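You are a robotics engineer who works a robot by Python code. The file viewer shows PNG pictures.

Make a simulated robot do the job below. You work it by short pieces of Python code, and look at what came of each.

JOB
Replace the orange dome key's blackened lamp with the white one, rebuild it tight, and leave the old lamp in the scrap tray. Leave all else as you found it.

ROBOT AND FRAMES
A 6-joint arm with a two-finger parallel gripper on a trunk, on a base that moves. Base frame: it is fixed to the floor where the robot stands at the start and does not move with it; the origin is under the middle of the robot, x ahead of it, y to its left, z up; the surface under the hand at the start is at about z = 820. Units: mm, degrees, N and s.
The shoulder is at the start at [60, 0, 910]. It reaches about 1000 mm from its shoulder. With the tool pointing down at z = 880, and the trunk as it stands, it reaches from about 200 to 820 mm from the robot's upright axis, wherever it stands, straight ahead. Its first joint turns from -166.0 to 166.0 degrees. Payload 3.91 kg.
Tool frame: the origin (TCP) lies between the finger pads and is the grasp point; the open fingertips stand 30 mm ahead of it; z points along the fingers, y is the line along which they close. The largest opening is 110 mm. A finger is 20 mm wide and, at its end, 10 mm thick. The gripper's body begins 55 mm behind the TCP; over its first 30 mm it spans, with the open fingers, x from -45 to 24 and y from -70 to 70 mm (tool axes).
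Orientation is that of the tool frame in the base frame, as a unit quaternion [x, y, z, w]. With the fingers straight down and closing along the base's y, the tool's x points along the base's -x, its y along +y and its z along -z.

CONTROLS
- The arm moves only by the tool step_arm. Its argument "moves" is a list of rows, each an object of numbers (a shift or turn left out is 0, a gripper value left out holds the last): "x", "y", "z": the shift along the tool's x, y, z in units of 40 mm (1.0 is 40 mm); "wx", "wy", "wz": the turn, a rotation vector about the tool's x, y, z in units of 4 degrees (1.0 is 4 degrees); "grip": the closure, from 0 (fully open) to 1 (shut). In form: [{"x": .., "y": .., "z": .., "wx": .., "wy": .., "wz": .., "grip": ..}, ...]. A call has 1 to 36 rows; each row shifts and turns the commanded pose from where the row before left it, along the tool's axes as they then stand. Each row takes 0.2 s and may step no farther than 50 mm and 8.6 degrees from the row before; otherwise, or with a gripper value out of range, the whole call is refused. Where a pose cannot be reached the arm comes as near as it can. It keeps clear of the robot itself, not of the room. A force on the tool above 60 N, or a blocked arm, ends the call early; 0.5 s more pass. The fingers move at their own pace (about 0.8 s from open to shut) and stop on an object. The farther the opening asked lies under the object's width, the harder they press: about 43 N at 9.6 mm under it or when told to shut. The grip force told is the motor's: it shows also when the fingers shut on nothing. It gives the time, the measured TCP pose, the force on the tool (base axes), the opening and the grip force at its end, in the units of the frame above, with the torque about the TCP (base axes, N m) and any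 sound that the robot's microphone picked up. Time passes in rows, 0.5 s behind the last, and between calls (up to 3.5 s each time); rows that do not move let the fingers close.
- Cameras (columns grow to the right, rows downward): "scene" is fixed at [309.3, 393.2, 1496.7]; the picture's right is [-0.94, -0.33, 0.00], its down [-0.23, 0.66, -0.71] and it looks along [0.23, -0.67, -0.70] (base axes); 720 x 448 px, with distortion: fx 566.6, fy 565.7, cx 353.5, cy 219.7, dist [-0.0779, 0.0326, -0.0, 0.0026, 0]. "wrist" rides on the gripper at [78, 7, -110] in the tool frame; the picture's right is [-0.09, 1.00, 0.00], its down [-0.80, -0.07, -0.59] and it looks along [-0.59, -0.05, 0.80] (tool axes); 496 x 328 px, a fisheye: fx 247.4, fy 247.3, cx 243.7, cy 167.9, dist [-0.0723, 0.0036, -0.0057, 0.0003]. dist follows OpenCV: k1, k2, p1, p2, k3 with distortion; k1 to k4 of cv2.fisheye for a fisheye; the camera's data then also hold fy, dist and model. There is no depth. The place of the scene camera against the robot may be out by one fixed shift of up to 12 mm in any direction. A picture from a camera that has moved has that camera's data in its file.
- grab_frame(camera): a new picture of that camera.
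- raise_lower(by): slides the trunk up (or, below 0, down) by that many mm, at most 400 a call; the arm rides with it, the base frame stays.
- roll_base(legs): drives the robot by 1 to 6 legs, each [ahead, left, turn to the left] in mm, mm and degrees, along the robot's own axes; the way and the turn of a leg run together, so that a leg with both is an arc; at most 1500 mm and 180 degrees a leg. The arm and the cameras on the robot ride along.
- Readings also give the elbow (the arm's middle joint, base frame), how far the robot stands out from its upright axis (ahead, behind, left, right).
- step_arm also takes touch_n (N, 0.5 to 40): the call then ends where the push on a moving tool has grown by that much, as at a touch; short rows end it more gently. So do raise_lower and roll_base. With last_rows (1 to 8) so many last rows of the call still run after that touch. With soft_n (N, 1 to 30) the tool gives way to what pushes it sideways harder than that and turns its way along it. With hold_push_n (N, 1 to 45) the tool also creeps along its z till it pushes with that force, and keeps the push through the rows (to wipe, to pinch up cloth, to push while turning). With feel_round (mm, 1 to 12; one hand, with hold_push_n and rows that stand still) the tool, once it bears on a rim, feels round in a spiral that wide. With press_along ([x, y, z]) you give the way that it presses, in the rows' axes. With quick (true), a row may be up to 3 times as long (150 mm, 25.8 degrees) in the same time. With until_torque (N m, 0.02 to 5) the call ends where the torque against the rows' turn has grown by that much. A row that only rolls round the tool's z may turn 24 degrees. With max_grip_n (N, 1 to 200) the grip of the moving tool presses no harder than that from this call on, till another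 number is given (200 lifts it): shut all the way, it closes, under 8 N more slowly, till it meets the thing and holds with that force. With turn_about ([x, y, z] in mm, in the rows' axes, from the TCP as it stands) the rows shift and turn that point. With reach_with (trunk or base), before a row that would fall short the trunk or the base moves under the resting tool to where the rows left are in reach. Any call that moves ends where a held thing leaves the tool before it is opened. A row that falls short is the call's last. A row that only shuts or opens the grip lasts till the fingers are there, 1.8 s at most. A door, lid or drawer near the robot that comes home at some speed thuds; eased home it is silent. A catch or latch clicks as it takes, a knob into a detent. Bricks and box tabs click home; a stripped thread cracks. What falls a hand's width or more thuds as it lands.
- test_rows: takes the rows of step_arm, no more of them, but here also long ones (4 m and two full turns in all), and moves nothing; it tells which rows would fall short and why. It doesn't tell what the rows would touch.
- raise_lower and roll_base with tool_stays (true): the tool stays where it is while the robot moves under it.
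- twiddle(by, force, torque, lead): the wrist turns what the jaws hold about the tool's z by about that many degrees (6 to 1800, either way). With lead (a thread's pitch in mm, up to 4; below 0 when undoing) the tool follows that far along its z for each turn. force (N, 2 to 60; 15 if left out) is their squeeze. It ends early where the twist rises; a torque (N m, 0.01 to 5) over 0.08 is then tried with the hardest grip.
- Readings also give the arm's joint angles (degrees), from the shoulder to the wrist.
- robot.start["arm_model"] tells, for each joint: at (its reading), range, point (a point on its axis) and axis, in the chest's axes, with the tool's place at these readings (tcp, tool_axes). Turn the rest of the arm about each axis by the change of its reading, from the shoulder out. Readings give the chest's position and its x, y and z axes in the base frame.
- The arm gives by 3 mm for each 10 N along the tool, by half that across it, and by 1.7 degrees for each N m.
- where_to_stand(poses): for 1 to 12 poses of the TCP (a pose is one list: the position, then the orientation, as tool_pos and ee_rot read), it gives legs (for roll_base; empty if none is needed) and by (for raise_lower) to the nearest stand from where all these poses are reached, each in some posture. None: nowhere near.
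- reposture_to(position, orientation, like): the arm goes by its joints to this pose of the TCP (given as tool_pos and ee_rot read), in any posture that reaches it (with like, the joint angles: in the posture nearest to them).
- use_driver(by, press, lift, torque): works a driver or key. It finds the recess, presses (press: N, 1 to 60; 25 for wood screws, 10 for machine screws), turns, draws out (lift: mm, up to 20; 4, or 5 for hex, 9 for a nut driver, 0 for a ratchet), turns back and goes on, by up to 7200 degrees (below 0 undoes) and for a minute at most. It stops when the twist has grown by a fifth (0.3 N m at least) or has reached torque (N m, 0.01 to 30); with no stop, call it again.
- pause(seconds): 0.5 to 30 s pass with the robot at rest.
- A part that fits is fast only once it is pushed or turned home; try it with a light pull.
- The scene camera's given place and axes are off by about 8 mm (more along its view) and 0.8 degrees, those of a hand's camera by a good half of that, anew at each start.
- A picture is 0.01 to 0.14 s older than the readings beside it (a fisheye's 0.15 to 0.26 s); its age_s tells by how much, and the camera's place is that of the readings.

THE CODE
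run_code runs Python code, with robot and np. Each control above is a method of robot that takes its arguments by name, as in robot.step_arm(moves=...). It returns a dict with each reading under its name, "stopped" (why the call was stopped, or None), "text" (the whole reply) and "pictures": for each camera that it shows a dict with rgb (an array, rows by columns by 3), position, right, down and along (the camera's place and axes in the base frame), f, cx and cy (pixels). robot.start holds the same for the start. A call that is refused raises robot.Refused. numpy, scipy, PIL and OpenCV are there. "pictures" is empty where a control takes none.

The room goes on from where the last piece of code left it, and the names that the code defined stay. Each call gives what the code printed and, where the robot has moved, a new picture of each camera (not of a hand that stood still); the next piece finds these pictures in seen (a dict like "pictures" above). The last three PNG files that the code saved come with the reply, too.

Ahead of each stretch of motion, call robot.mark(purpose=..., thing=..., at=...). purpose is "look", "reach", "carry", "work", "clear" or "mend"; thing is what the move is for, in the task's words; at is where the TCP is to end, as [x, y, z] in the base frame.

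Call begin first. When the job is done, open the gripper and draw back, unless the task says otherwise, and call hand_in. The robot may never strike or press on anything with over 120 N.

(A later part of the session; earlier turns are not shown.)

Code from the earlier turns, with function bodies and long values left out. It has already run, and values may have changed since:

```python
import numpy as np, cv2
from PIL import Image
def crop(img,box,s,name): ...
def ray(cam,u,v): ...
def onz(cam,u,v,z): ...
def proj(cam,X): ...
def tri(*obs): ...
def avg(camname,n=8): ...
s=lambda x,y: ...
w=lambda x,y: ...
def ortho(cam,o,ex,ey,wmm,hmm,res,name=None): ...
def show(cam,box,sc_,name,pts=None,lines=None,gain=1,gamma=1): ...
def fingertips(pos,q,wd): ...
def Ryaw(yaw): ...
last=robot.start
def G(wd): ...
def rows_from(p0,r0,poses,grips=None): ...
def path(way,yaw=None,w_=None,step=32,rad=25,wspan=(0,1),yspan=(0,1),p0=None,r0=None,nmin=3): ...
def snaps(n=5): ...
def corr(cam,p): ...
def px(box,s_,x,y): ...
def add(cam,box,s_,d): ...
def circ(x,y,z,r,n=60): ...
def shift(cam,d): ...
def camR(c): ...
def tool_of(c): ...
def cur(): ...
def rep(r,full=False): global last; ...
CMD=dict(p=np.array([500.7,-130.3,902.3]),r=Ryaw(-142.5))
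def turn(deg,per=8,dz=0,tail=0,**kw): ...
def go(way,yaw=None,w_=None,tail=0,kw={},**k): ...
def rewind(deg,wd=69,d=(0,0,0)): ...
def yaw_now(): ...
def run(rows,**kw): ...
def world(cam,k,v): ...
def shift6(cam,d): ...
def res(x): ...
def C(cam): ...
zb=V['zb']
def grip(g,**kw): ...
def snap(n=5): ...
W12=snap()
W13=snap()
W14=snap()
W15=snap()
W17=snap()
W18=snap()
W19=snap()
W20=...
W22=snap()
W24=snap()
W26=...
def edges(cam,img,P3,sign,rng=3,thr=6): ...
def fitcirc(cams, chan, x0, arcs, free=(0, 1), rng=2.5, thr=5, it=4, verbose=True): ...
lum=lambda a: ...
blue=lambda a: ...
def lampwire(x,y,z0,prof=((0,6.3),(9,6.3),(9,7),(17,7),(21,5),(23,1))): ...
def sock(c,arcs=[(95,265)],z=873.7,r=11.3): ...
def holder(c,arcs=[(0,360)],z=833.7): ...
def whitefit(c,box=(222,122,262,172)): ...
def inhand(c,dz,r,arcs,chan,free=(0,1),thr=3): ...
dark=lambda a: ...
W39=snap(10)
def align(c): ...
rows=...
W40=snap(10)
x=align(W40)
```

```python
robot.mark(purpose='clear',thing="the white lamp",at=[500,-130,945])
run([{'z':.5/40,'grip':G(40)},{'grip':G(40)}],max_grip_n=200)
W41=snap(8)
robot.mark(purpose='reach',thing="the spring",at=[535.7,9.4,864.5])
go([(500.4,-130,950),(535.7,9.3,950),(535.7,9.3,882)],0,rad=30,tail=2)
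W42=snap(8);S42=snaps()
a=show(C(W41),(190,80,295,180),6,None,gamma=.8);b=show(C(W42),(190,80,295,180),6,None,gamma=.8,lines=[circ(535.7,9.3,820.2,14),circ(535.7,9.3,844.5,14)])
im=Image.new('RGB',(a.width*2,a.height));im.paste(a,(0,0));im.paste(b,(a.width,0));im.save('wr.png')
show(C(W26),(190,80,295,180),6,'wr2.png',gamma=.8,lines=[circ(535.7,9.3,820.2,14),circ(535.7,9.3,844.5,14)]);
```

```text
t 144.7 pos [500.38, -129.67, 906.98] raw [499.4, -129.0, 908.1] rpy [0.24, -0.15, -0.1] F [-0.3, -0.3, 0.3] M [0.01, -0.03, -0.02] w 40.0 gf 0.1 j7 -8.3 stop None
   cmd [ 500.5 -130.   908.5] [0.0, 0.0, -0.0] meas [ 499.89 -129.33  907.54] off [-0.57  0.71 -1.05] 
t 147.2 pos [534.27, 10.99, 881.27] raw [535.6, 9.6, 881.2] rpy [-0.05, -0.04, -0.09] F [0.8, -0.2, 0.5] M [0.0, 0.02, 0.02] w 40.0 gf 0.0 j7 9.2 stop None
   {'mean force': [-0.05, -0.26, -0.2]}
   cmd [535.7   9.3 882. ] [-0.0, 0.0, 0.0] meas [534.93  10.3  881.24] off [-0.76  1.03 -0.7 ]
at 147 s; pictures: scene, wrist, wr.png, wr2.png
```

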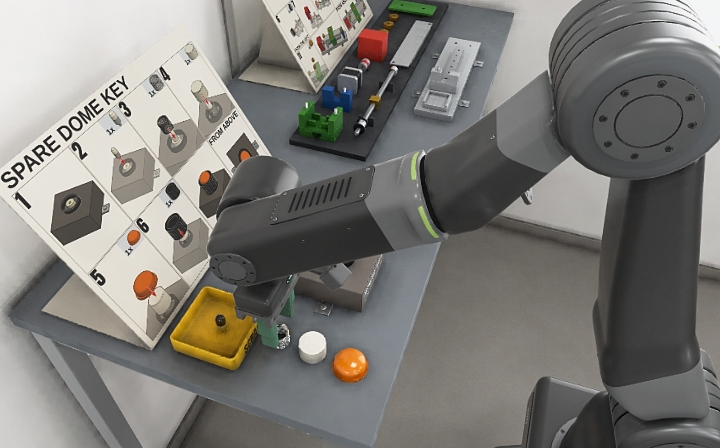

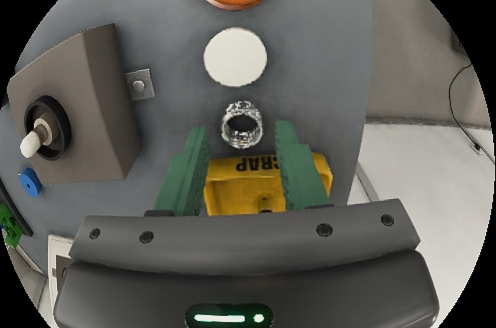

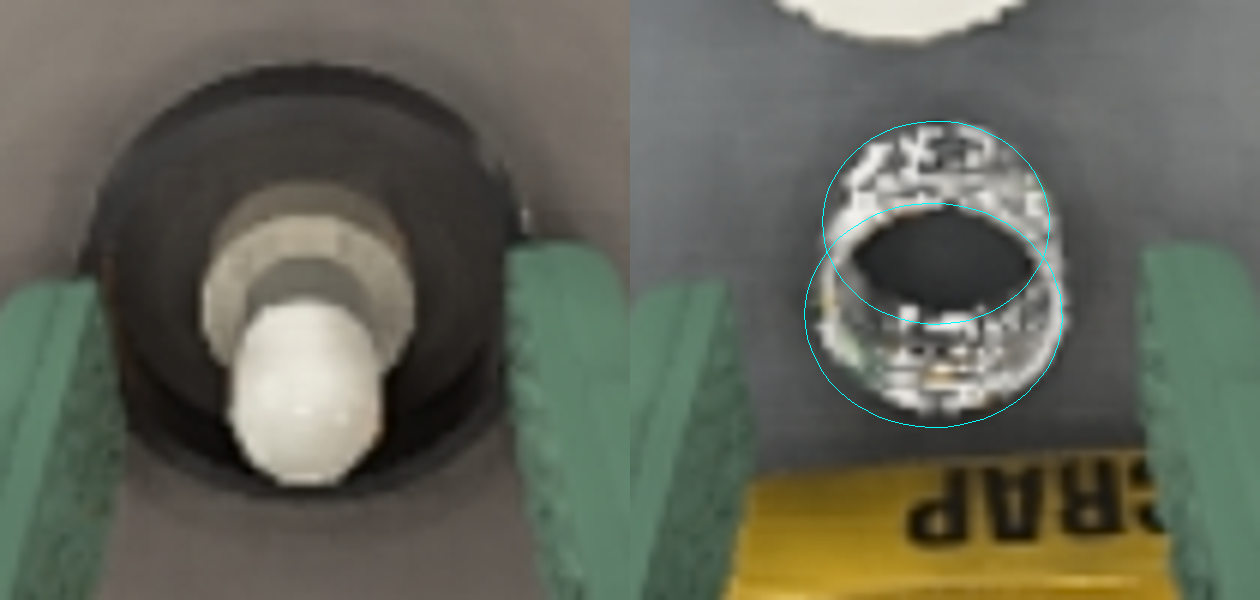

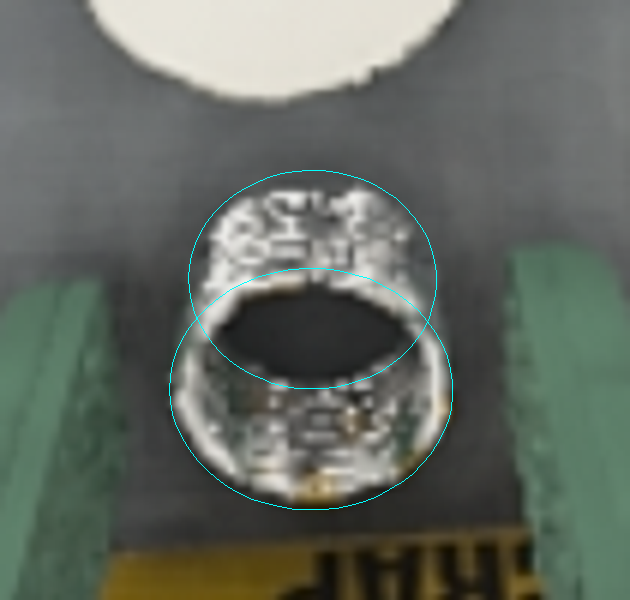

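```python
CMD['p']=CMD['p']+[-.6,.8,-.7]
go([(535.3,10.0,864.3)],0,step=10)
grip(1,max_grip_n=10)
W43=snap(8)
robot.mark(purpose='carry',thing="the spring, over the lamp onto its boss",at=[499,-129.7,909])
if 26<last['width']<30:
    go([(535.3,10,958),(499.4,-129.7,958),(499.4,-129.7,947)],0,rad=35,tail=2,step=28)
W44=snap(8);S44=snaps()
ims=[show(C(c),(200,80,285,175),5,None,gamma=.8) for c in (W24,W43,W44)]
im=Image.new('RGB',(ims[0].width*3,ims[0].height))
for i,a in enumerate(ims): im.paste(a,(i*a.width,0))
im.save('wr.png')
def collar(c): return inhand(c,zb-(c['tp']+c['D'][:3])[2],24.6,[(120,245)],dark)
collar(W22);collar(W24);collar(W44);sock(W44,[(110,250)])
show(C(S44),(312,205,368,275),11,'key.png',gamma=.8);
```

```text
t 148.2 pos [535.71, 9.21, 864.52] raw [535.9, 9.0, 864.4] rpy [-0.26, -0.06, -0.07] F [0.5, -0.1, 0.4] M [-0.01, 0.01, 0.03] w 40.0 gf 0.0 j7 9.2 stop None
   cmd [535.3  10.  864.3] [0.0, 0.0, -0.0] meas [535.81   9.1  864.46] off [ 0.43 -0.88  0.04] 
t 149.5 pos [538.13, 7.26, 864.4] raw [536.3, 8.9, 864.6] rpy [-0.21, 0.24, -0.09] F [1.1, 0.7, 1.6] M [0.01, 0.01, -0.05] w 27.7 gf 10.5 j7 9.1 stop None
   {'mean force': [0.02, 0.21, 0.21]}
   cmd [535.3  10.  864.3] [0.0, 0.0, -0.0] meas [537.21   8.08 864.5 ] off [ 1.91 -1.95  0.14] 
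t 152.4 pos [499.98, -131.4, 944.6] raw [500.2, -130.9, 945.3] rpy [-0.11, 0.16, -0.15] F [0.4, 0.8, -0.5] M [-0.01, -0.01, -0.01] w 27.7 gf 10.1 j7 -8.3 stop None
   {'mean force': [0.22, -0.19, -0.16]}
   cmd [ 499.4 -129.7  947. ] [0.0, 0.0, 0.0] meas [ 500.09 -131.15  944.95] off [ 0.66 -1.42 -2.  ] 
in hand (level axes) [  0.94  -1.02 -45.93] r 24.6
in hand (level axes) [-1.000e-02 -1.200e-01 -8.517e+01] r 24.6
in hand (level axes) [ -0.9    1.9  -81.01] r 24.6
fit [ 499.16 -129.49  873.7    11.3 ] n 28 rms 0.22
tool [ 500.09 -131.15  944.95] socket - tool [-0.93  1.66]
at 152 s; pictures: scene, wrist, wr.png, key.png
```

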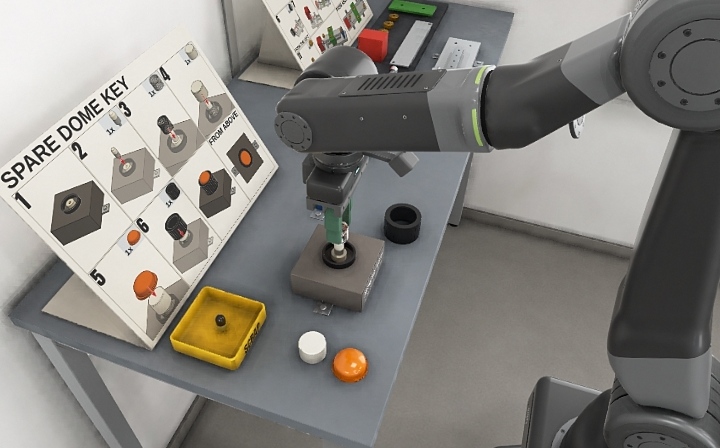

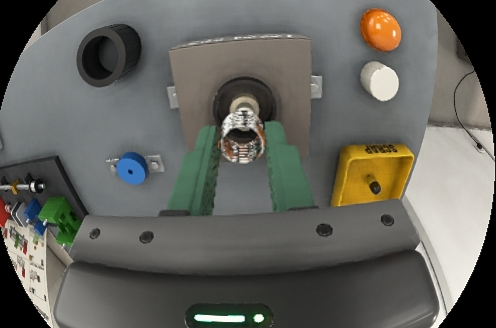

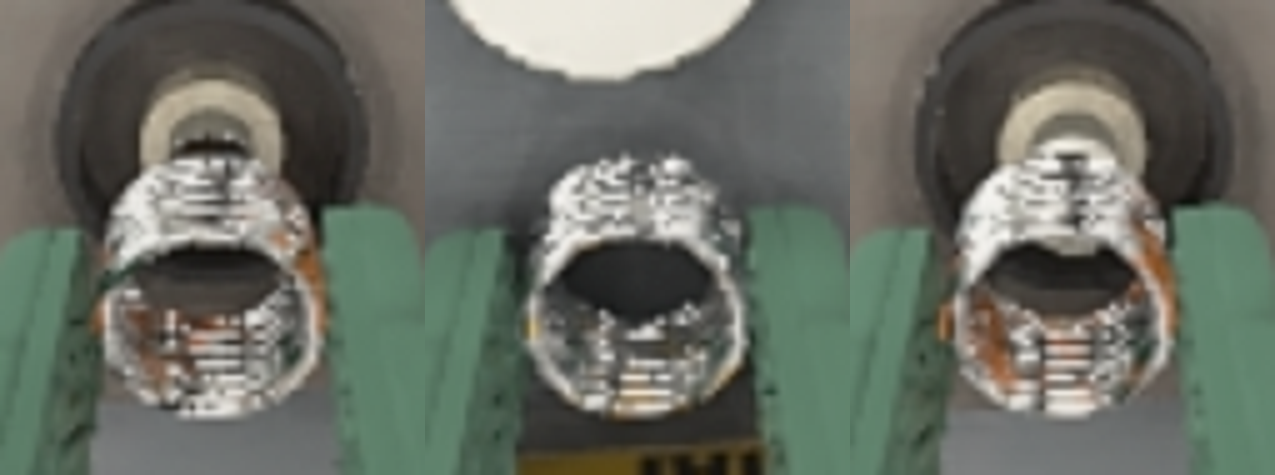

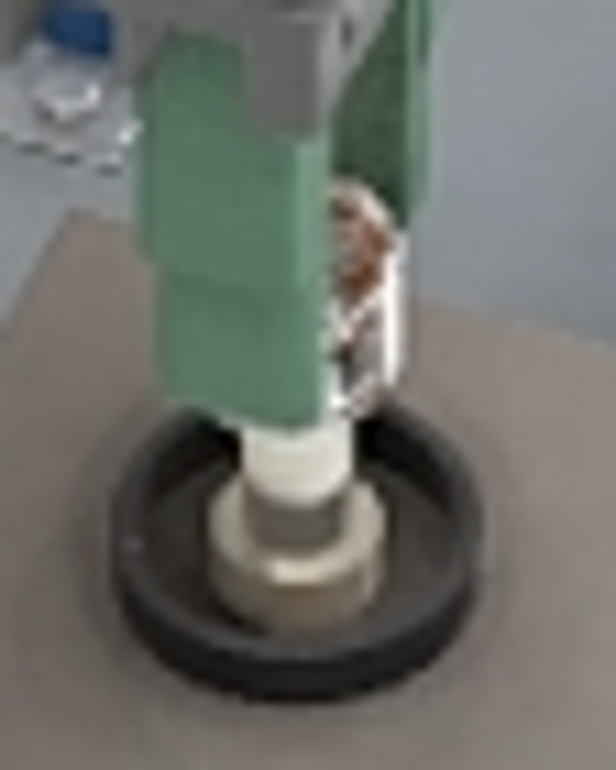

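```python
CMD['p']=np.array([500.1,-131.2,945.3])
go([(499.1,-129.5,940),(499.1,-129.5,922)],0,step=7,rad=3,tail=2,kw=dict(touch_n=3))
W45=snap(8);collar(W45)
t=W45['tp']+W45['D'][:3]
show(C(W45),(195,80,290,180),9,'wr.png',gamma=.8,lines=[circ(t[0],t[1],t[2]-20.3,13.5),circ(t[0],t[1],t[2]-44.3,13.5)]);
```

```text
t 154.1 pos [498.67, -129.96, 922.51] raw [499.6, -129.9, 923.4] rpy [-0.25, 0.16, -0.14] F [0.8, 0.5, -0.7] M [-0.01, -0.03, -0.01] w 27.7 gf 10.3 j7 -8.0 stop None
   {'mean force': [0.08, -0.26, -0.72]}
   cmd [ 499.1 -129.5  922. ] [0.0, 0.0, 0.0] meas [ 499.14 -129.93  922.96] off [ 0.02 -0.39  1.17] 
in hand (level axes) [  0.51   0.1  -59.02] r 24.6
at 154 s; pictures: scene, wrist, wr.png
```

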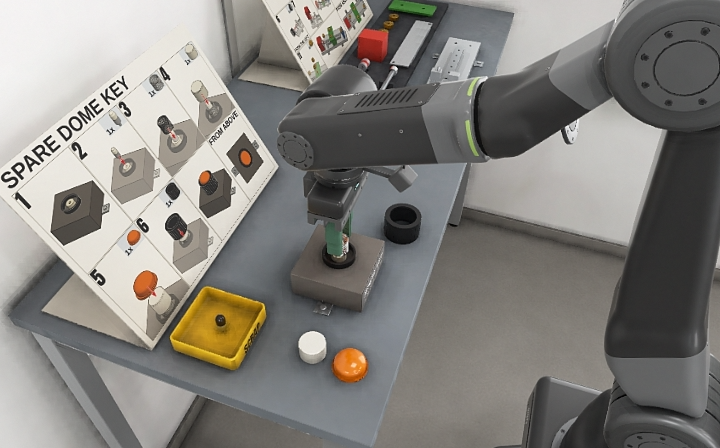

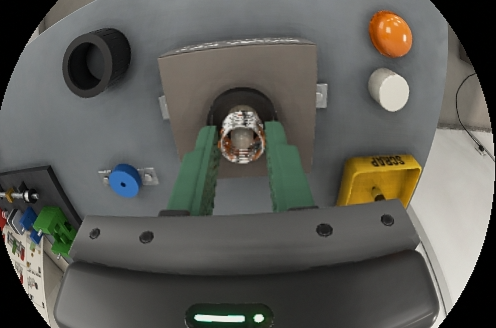

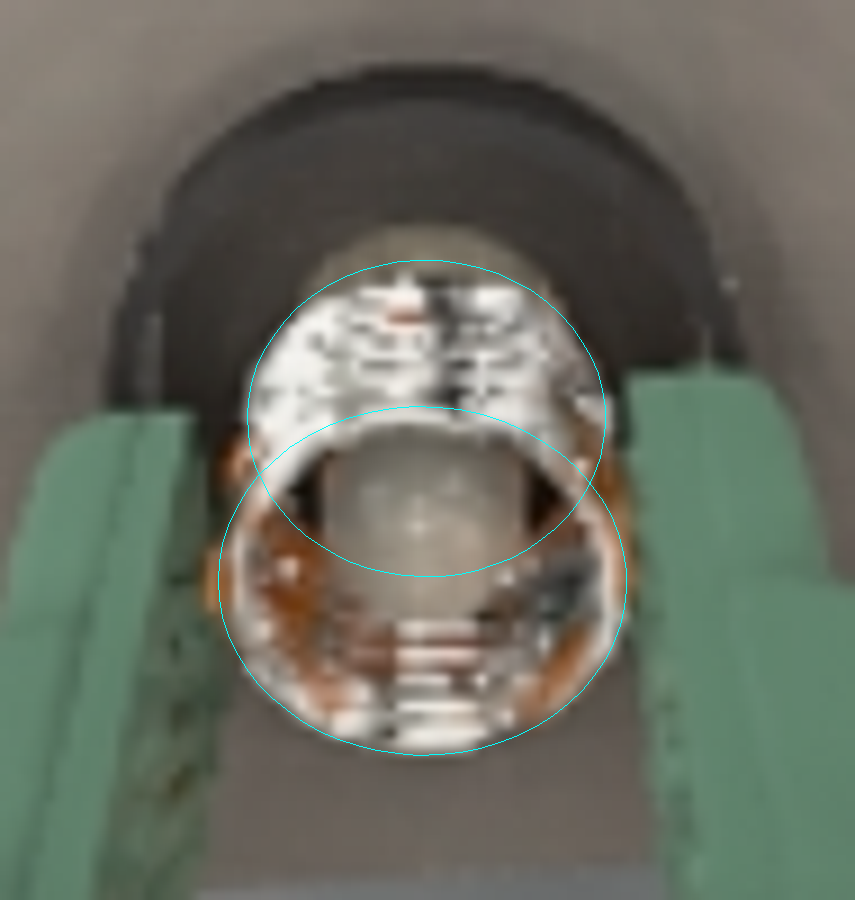

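```python
go([CMD['p']+[.2,0,-17]],step=2,kw=dict(touch_n=2))
W46=snap(8);collar(W46)
ims=[show(C(c),(195,80,290,180),7,None,gamma=.8) for c in (W22,W46)]
im=Image.new('RGB',(ims[0].width*2,ims[0].height))
for i,a in enumerate(ims): im.paste(a,(i*a.width,0))
im.save('wr.png')
```

```text
t 156.4 pos [498.4, -129.99, 913.22] raw [498.1, -127.9, 913.6] rpy [-0.17, 0.14, -0.2] F [-0.4, -0.2, 0.1] M [-0.03, 0.02, 0.0] w 27.7 gf 10.2 j7 -8.0 stop stopped in row 9: the force on the tool changed by as much as was asked; the commanded pose now lies on the row's line, as far along as the tool got
   {'stopped in row 9': "the force on the tool changed by as much as was asked; the commanded pose now lies on the row's line, as far along as the tool got"}
   cmd [ 499.3 -129.5  905. ] [0.0, 0.0, 0.0] meas [ 498.25 -128.94  913.41] off [-0.99  0.59  8.38] (STALE)
in hand (level axes) [  0.92  -0.5  -49.47] r 24.6
at 156 s; pictures: scene, wrist, wr.png
```

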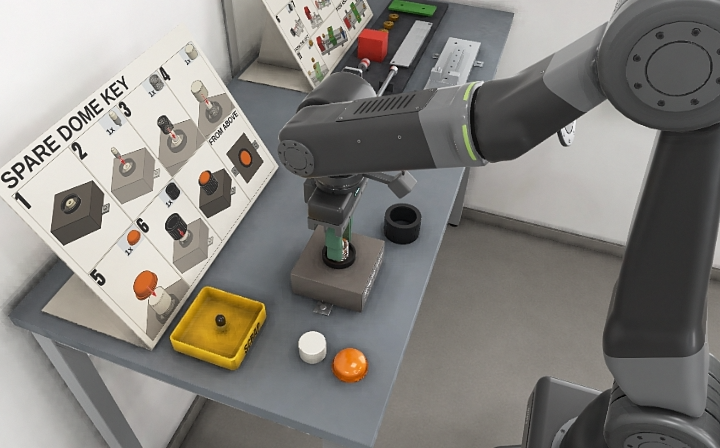

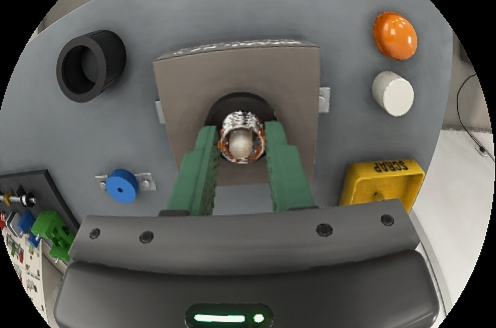

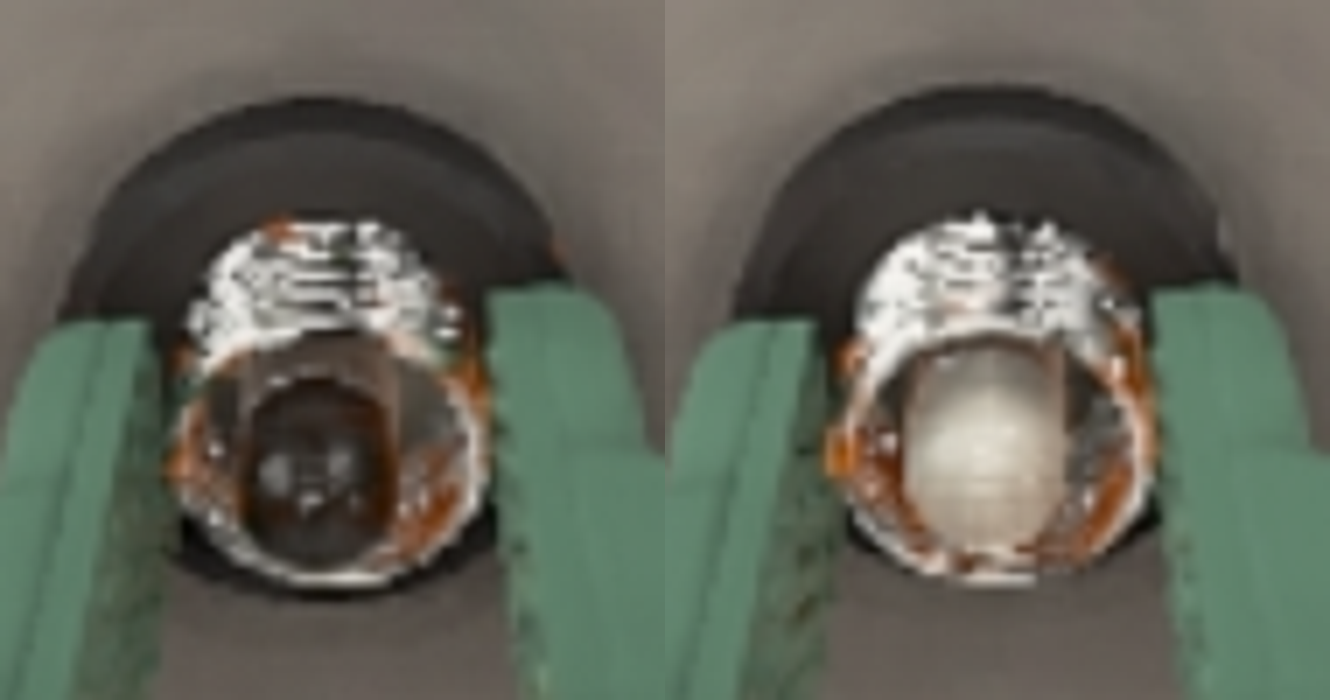

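```python
CMD['p']=last['m'].copy()
go([CMD['p']+[.5,-.4,-7.5]],step=1.4,kw=dict(touch_n=3.5))
W47=snap(8);collar(W47)
ims=[show(C(c),(195,80,290,180),7,None,gamma=.8) for c in (W22,W47)]
im=Image.new('RGB',(ims[0].width*2,ims[0].height))
for i,a in enumerate(ims): im.paste(a,(i*a.width,0))
im.save('wr.png')
```

```text
t 158.2 pos [498.35, -129.17, 909.57] raw [499.6, -129.0, 909.2] rpy [-0.11, 0.18, -0.11] F [0.9, 0.7, 0.7] M [-0.02, 0.0, 0.01] w 27.7 gf 10.4 j7 -8.0 stop stopped in row 7: the force on the tool changed by as much as was asked; the commanded pose now lies on the row's line, as far along as the tool got
   {'stopped in row 7': "the force on the tool changed by as much as was asked; the commanded pose now lies on the row's line, as far along as the tool got"}
   cmd [ 498.75 -129.34  905.91] [0.0, 0.0, 0.0] meas [ 498.98 -129.08  909.38] off [0.09 0.16 3.26] (STALE)
in hand (level axes) [  0.64  -0.62 -45.45] r 24.6
at 158 s; pictures: scene, wrist, wr.png
```

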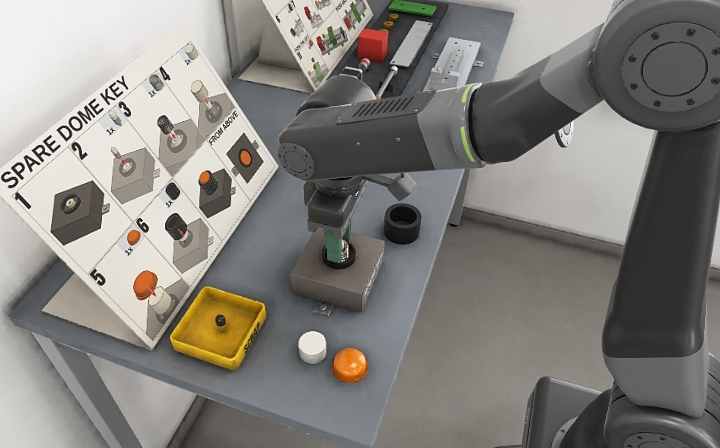

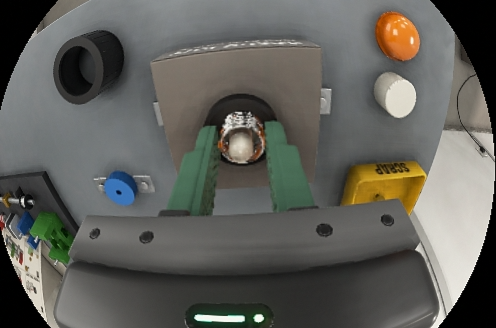

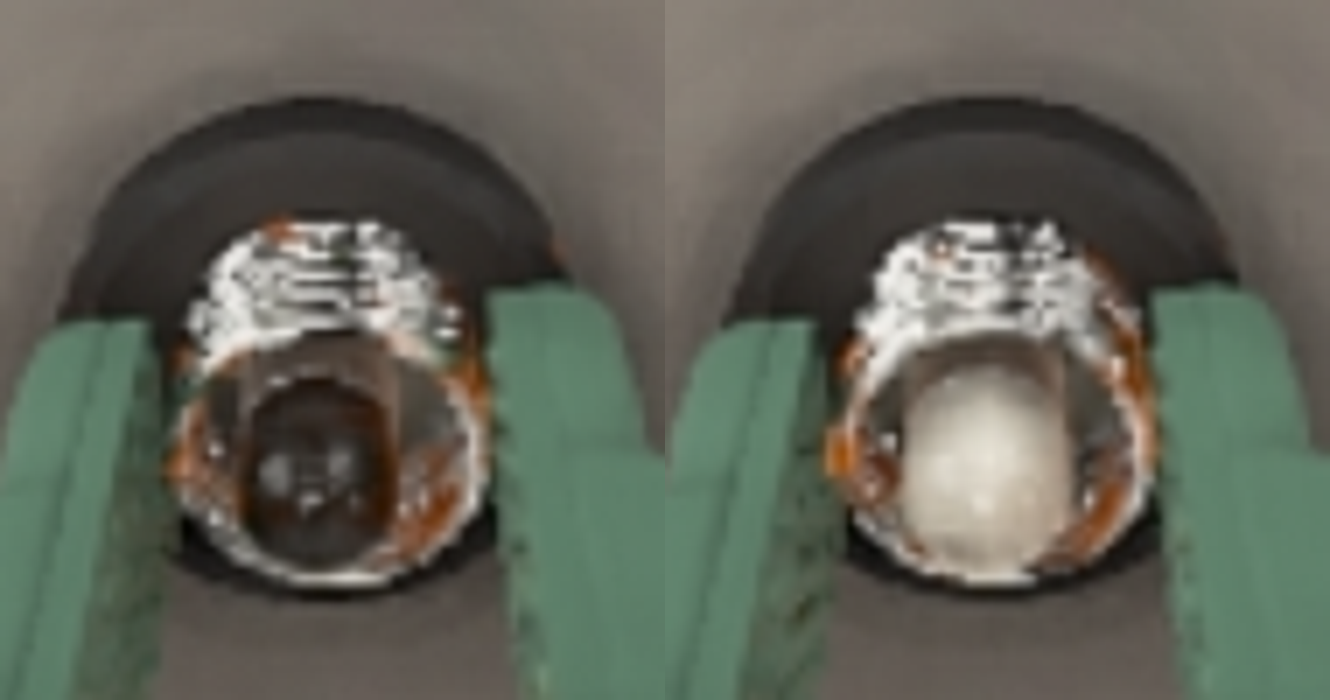

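```python
CMD['p']=last['m'].copy()
robot.mark(purpose='clear',thing="the spring",at=[499,-129,945])
grip(G(48),max_grip_n=200)
robot.mark(purpose='reach',thing="the white plunger",at=[486.7,9.7,853.5])
go([(CMD['p'][0],CMD['p'][1],948),(486.7,9.7,948),(486.7,9.7,853.6)],0,rad=30,tail=1,step=30)
W48=snap(8)
def plunger(c,dz=-10): return inhand(c,dz,18.2,[(-75,75)],lum,thr=8)
print('off');plunger(W17);plunger(W18);print('parked');plunger(W19);plunger(W20);print('now');plunger(W48)
ims=[show(C(c),(185,80,300,190),5,None) for c in (W20,W48)]
im=Image.new('RGB',(ims[0].width*2,ims[0].height))
for i,a in enumerate(ims): im.paste(a,(i*a.width,0))
im.save('wr.png')
```

```text
t 159.0 pos [499.41, -128.41, 908.45] raw [499.3, -129.7, 909.4] rpy [-0.19, 0.2, -0.1] F [0.7, -0.7, 0.2] M [-0.03, 0.01, -0.01] w 47.7 gf 0.1 j7 -8.0 stop None
   {'mean force': [0.15, 0.23, 0.31]}
   cmd [ 498.98 -129.08  909.38] [0.0, 0.0, 0.0] meas [ 499.36 -129.06  908.92] off [ 0.36 -0.   -0.55] 
t 161.7 pos [486.29, 10.42, 852.22] raw [488.4, 10.4, 853.0] rpy [-0.13, -0.01, -0.17] F [-0.5, 0.9, -0.4] M [-0.03, 0.02, 0.02] w 47.7 gf 0.1 j7 10.3 stop None
   cmd [486.7   9.7 853.6] [0.0, 0.0, 0.0] meas [487.34  10.41 852.61] off [ 0.72  0.58 -0.87] 
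off
in hand (level axes) [  0.55   0.09 -10.  ] r 18.2
in hand (level axes) [  0.45  -0.03 -10.  ] r 18.2
parked
in hand (level axes) [  0.53  -0.02 -10.  ] r 18.2
in hand (level axes) [  0.59   0.17 -10.  ] r 18.2
now
in hand (level axes) [ -2.47  -0.31 -10.  ] r 18.2
at 162 s; pictures: scene, wrist, wr.png
```

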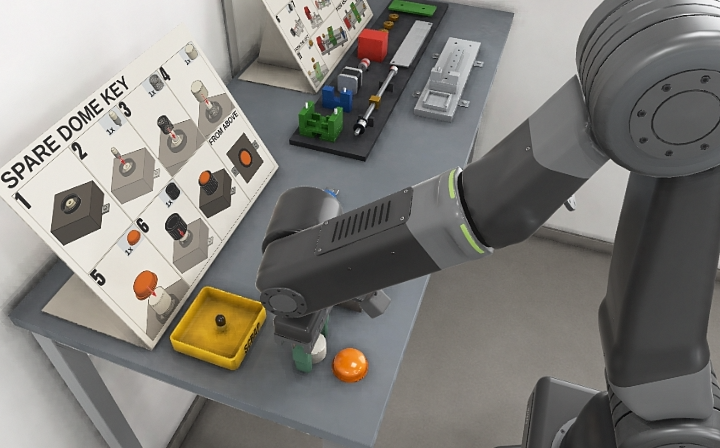

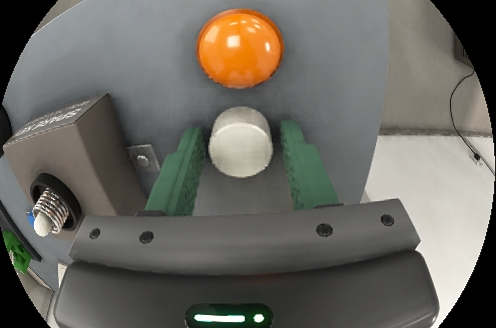

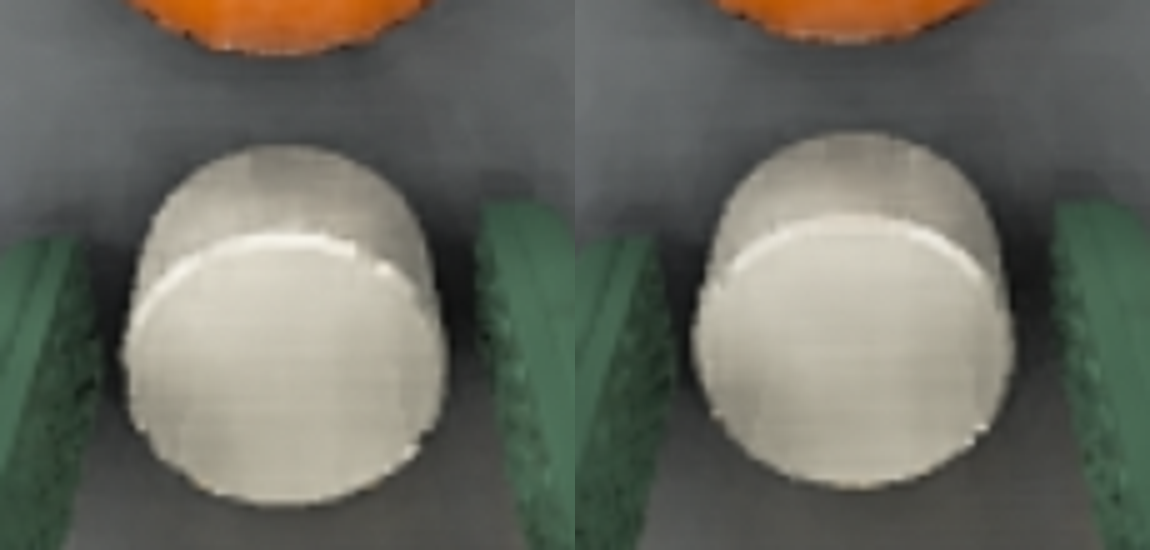

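```python
CMD['p']=CMD['p']+[.7,.5,-.7]
run(rows_from(CMD['p'],CMD['r'],[(CMD['p']+[-1.6,-.2,.3],CMD['r'])])+[{'grip':1.}],max_grip_n=14)
W49=snap(8);plunger(W49)
robot.mark(purpose='carry',thing="the white plunger, onto the spring",at=[499,-129.7,914])
if 35<last['width']<38:
    go([(CMD['p'][0],CMD['p'][1],952),(499,-129.7,952),(499,-129.7,939)],0,rad=30,tail=2,step=28)
W50=snap(8);S50=snaps();print('plunger');plunger(W50);print('collar');collar(W50);print('at removal');collar(W17)
ims=[show(C(c),(185,70,300,190),5,None,gamma=.8) for c in (W18,W50)]
im=Image.new('RGB',(ims[0].width*2,ims[0].height))
for i,a in enumerate(ims): im.paste(a,(i*a.width,0))
im.save('wr.png');show(C(S50),(312,205,368,275),11,'key.png',gamma=.8);
```

```text
t 163.4 pos [485.48, 9.55, 853.34] raw [486.0, 9.6, 853.7] rpy [-0.1, 0.05, -0.19] F [-0.6, 1.1, 1.8] M [0.0, -0.02, -0.01] w 36.4 gf 12.6 j7 10.2 stop None
   cmd [485.8  10.  853.2] [0.0, 0.0, 0.0] meas [485.74   9.57 853.52] off [ 0.03 -0.59 -0.22] 
in hand (level axes) [ -0.18   0.13 -10.  ] r 18.2
t 166.3 pos [499.29, -129.96, 940.9] raw [499.3, -130.5, 941.0] rpy [-0.08, 0.15, -0.09] F [-0.3, 0.2, -0.3] M [-0.01, 0.0, -0.02] w 36.4 gf 12.4 j7 -8.3 stop None
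   {'mean force': [0.09, 0.11, -0.21]}
   cmd [ 499.  -129.7  939. ] [0.0, 0.0, 0.0] meas [ 499.3  -130.23  940.95] off [ 0.28 -0.55  2.01] 
plunger
in hand (level axes) [ -0.12   0.37 -10.  ] r 18.2
collar
in hand (level axes) [  0.38   1.41 -77.01] r 24.6
at removal
in hand (level axes) [ -0.25  -1.04 -50.05] r 24.6
at 166 s; pictures: scene, wrist, wr.png, key.png
```

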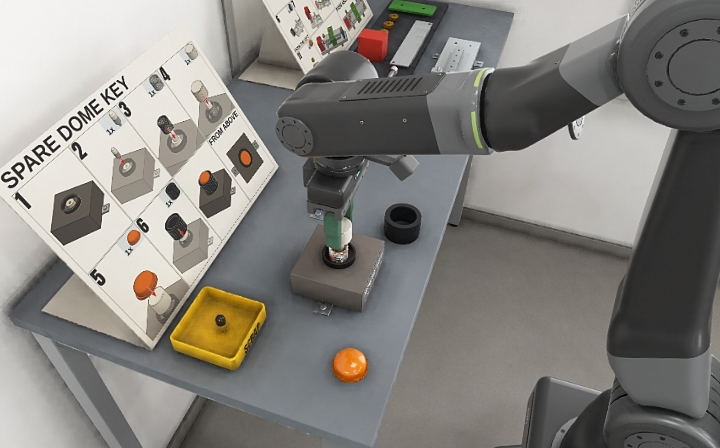

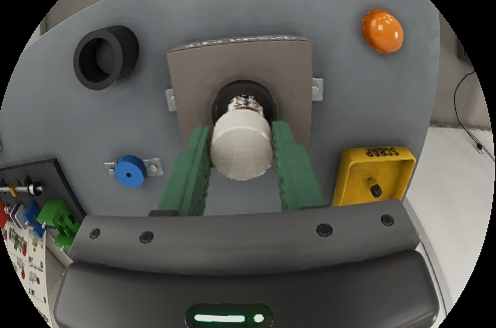

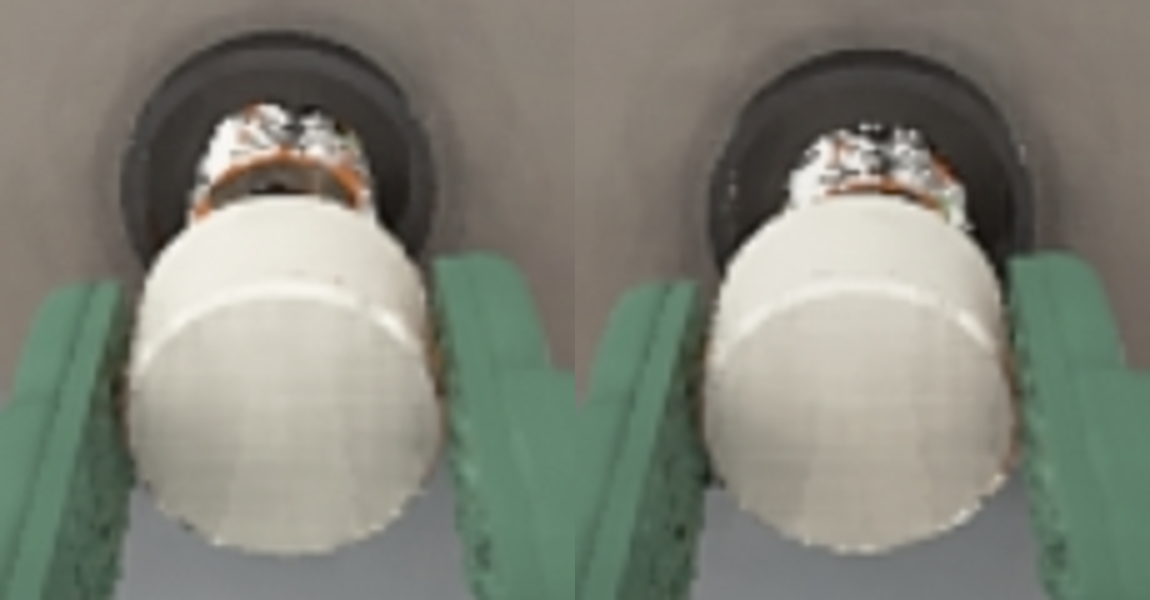

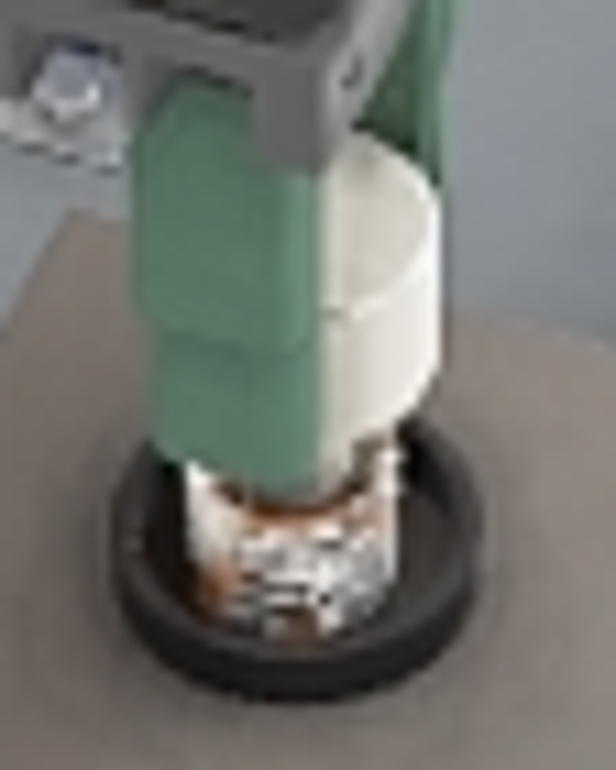

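```python
CMD['p']=np.array([499.3,-130.3,940.7])
go([(499.5,-128.9,936),(499.5,-128.9,925)],0,step=6,rad=3,tail=2,kw=dict(touch_n=3))
W51=snap(8);print('plunger');plunger(W51);print('collar');collar(W51);
```

```text
t 167.8 pos [498.16, -128.97, 923.16] raw [498.3, -128.9, 923.3] rpy [-0.18, 0.12, -0.1] F [0.1, 0.3, 0.8] M [0.02, -0.02, -0.01] w 36.4 gf 12.3 j7 -8.1 stop None
   {'mean force': [-0.07, 0.11, 0.05]}
   cmd [ 499.5 -128.9  925. ] [0.0, 0.0, 0.0] meas [ 498.23 -128.94  923.23] off [-1.26 -0.05 -1.78] 
plunger
in hand (level axes) [ -0.15   0.18 -10.  ] r 18.2
collar
in hand (level axes) [  0.19  -0.67 -59.3 ] r 24.6
at 168 s; pictures: scene, wrist
```

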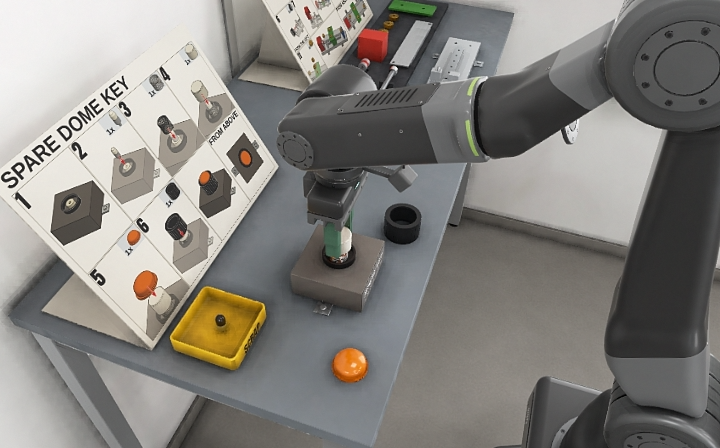

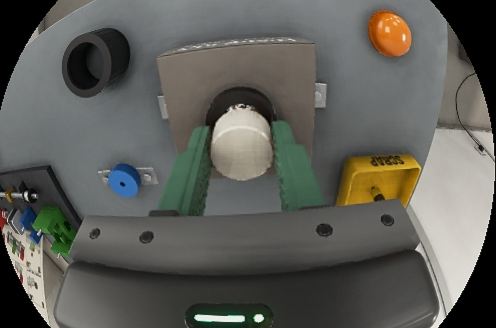

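```python
CMD['p']=np.array([498.4,-128.9,923.5])
go([CMD['p']+[.3,-.4,-13]],step=1.7,kw=dict(touch_n=2.5))
W52=snap(8);S52=snaps();print('plunger');plunger(W52);print('collar');collar(W52);
ims=[show(C(c),(185,70,300,190),5,None,gamma=.8) for c in (W17,W52)]
im=Image.new('RGB',(ims[0].width*2,ims[0].height))
for i,a in enumerate(ims): im.paste(a,(i*a.width,0))
im.save('wr.png')
```

```text
t 170.1 pos [498.41, -128.79, 914.72] raw [497.6, -128.3, 915.9] rpy [-0.16, 0.15, -0.06] F [-0.1, -0.3, 2.2] M [-0.06, -0.03, -0.03] w 36.4 gf 12.3 j7 -8.0 stop stopped in row 9: the force on the tool changed by as much as was asked; the commanded pose now lies on the row's line, as far along as the tool got
   {'stopped in row 9': "the force on the tool changed by as much as was asked; the commanded pose now lies on the row's line, as far along as the tool got"}
   cmd [ 498.7 -129.3  910.5] [0.0, 0.0, 0.0] meas [ 498.   -128.55  915.31] off [-0.68  0.8   4.15] (STALE)
plunger
in hand (level axes) [ -0.08   0.18 -10.  ] r 18.2
collar
in hand (level axes) [  0.94  -0.23 -51.37] r 24.6
at 170 s; pictures: scene, wrist, wr.png
```

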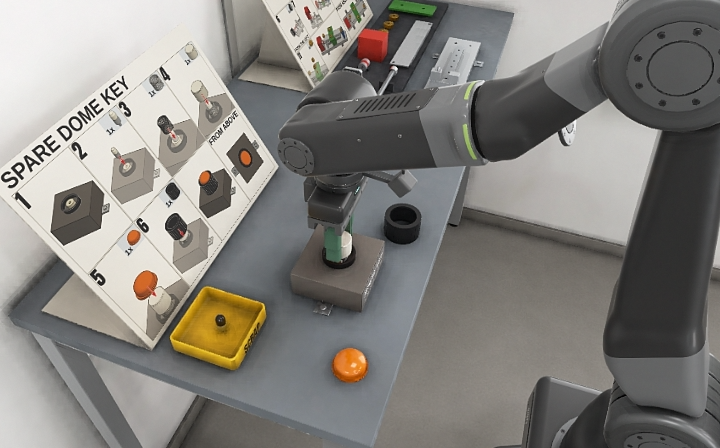

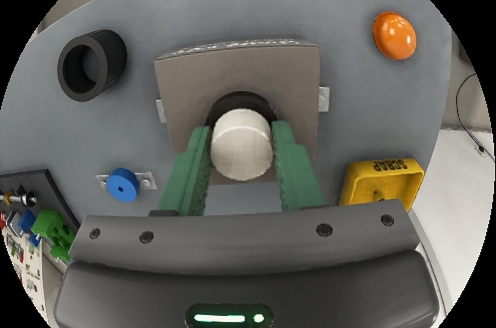

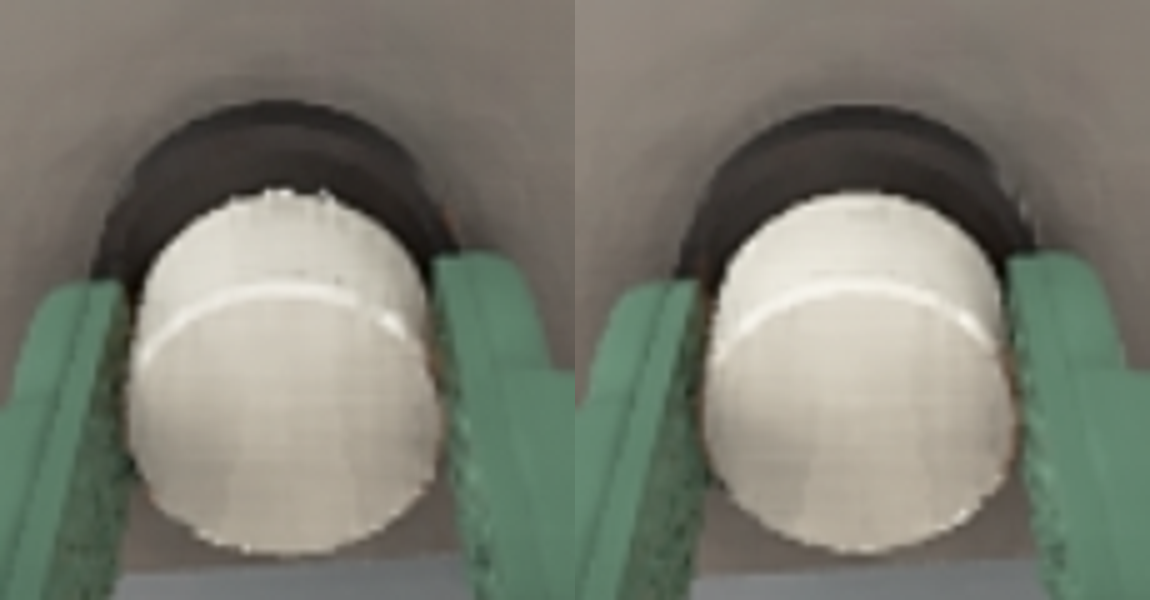

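```python
CMD['p']=last['m'].copy()+[0,0,-.6]
robot.mark(purpose='clear',thing="the white plunger",at=[499,-129,950])
grip(G(60),max_grip_n=200)
W53=snap(8);print('plunger');plunger(W53);print('collar');collar(W53)
robot.mark(purpose='reach',thing="the orange dome",at=[431,13.8,850])
go([(CMD['p'][0],CMD['p'][1],952),(430.8,13.6,952),(430.8,13.6,856)],0,rad=30,tail=2,step=30)
W54=snap(8)
orange=lambda a:a[...,0]-a[...,2]
def dome(c,dz): return inhand(c,dz,24.4,[(110,250)],orange,thr=8)
for nm,c,dz in(('W12',W12,-28.8),('W13',W13,-28.8),('W14',W14,-28.8),('W15',W15,-29.7),('now',W54,820.2-last['m'][2])): print(nm);dome(c,dz)
ims=[show(C(c),(185,80,300,190),5,None) for c in (W15,W54)]
im=Image.new('RGB',(ims[0].width*2,ims[0].height))
for i,a in enumerate(ims): im.paste(a,(i*a.width,0))
im.save('wr.png');show(C(W54),(0,130,130,280),7,'wr2.png',gamma=.8);
```

```text
t 170.9 pos [498.42, -129.17, 915.05] raw [497.6, -128.7, 916.3] rpy [-0.15, 0.19, -0.05] F [-0.1, 0.0, 0.1] M [0.0, 0.0, 0.0] w 60.7 gf 0.1 j7 -8.0 stop None
   {'mean force': [0.11, 0.04, 0.26]}
   cmd [ 498.   -128.55  914.71] [0.0, 0.0, 0.0] meas [ 498.01 -128.94  915.68] off [-0.01 -0.4   0.89] 
plunger
in hand (level axes) [ -0.59   0.17 -10.  ] r 18.2
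collar
in hand (level axes) [  0.78  -0.18 -51.74] r 24.6
t 174.0 pos [430.97, 13.92, 855.23] raw [431.8, 14.4, 857.5] rpy [-0.14, 0.21, -0.23] F [0.1, 0.4, -0.2] M [-0.02, 0.03, -0.02] w 60.7 gf 0.2 j7 12.5 stop None
   {'mean force': [0.42, -0.13, -0.37]}
   cmd [430.8  13.6 856. ] [0.0, 0.0, 0.0] meas [431.38  14.16 856.36] off [0.52 0.58 0.48] 
W12
in hand (level axes) [  0.96  -0.14 -28.8 ] r 24.4
W13
in hand (level axes) [  1.08  -0.14 -28.8 ] r 24.4
W14
in hand (level axes) [  1.33  -0.18 -28.8 ] r 24.4
W15
in hand (level axes) [  1.34  -0.2  -29.7 ] r 24.4
now
in hand (level axes) [ -0.94   0.2  -36.17] r 24.4
at 174 s; pictures: scene, wrist, wr.png, wr2.png
```

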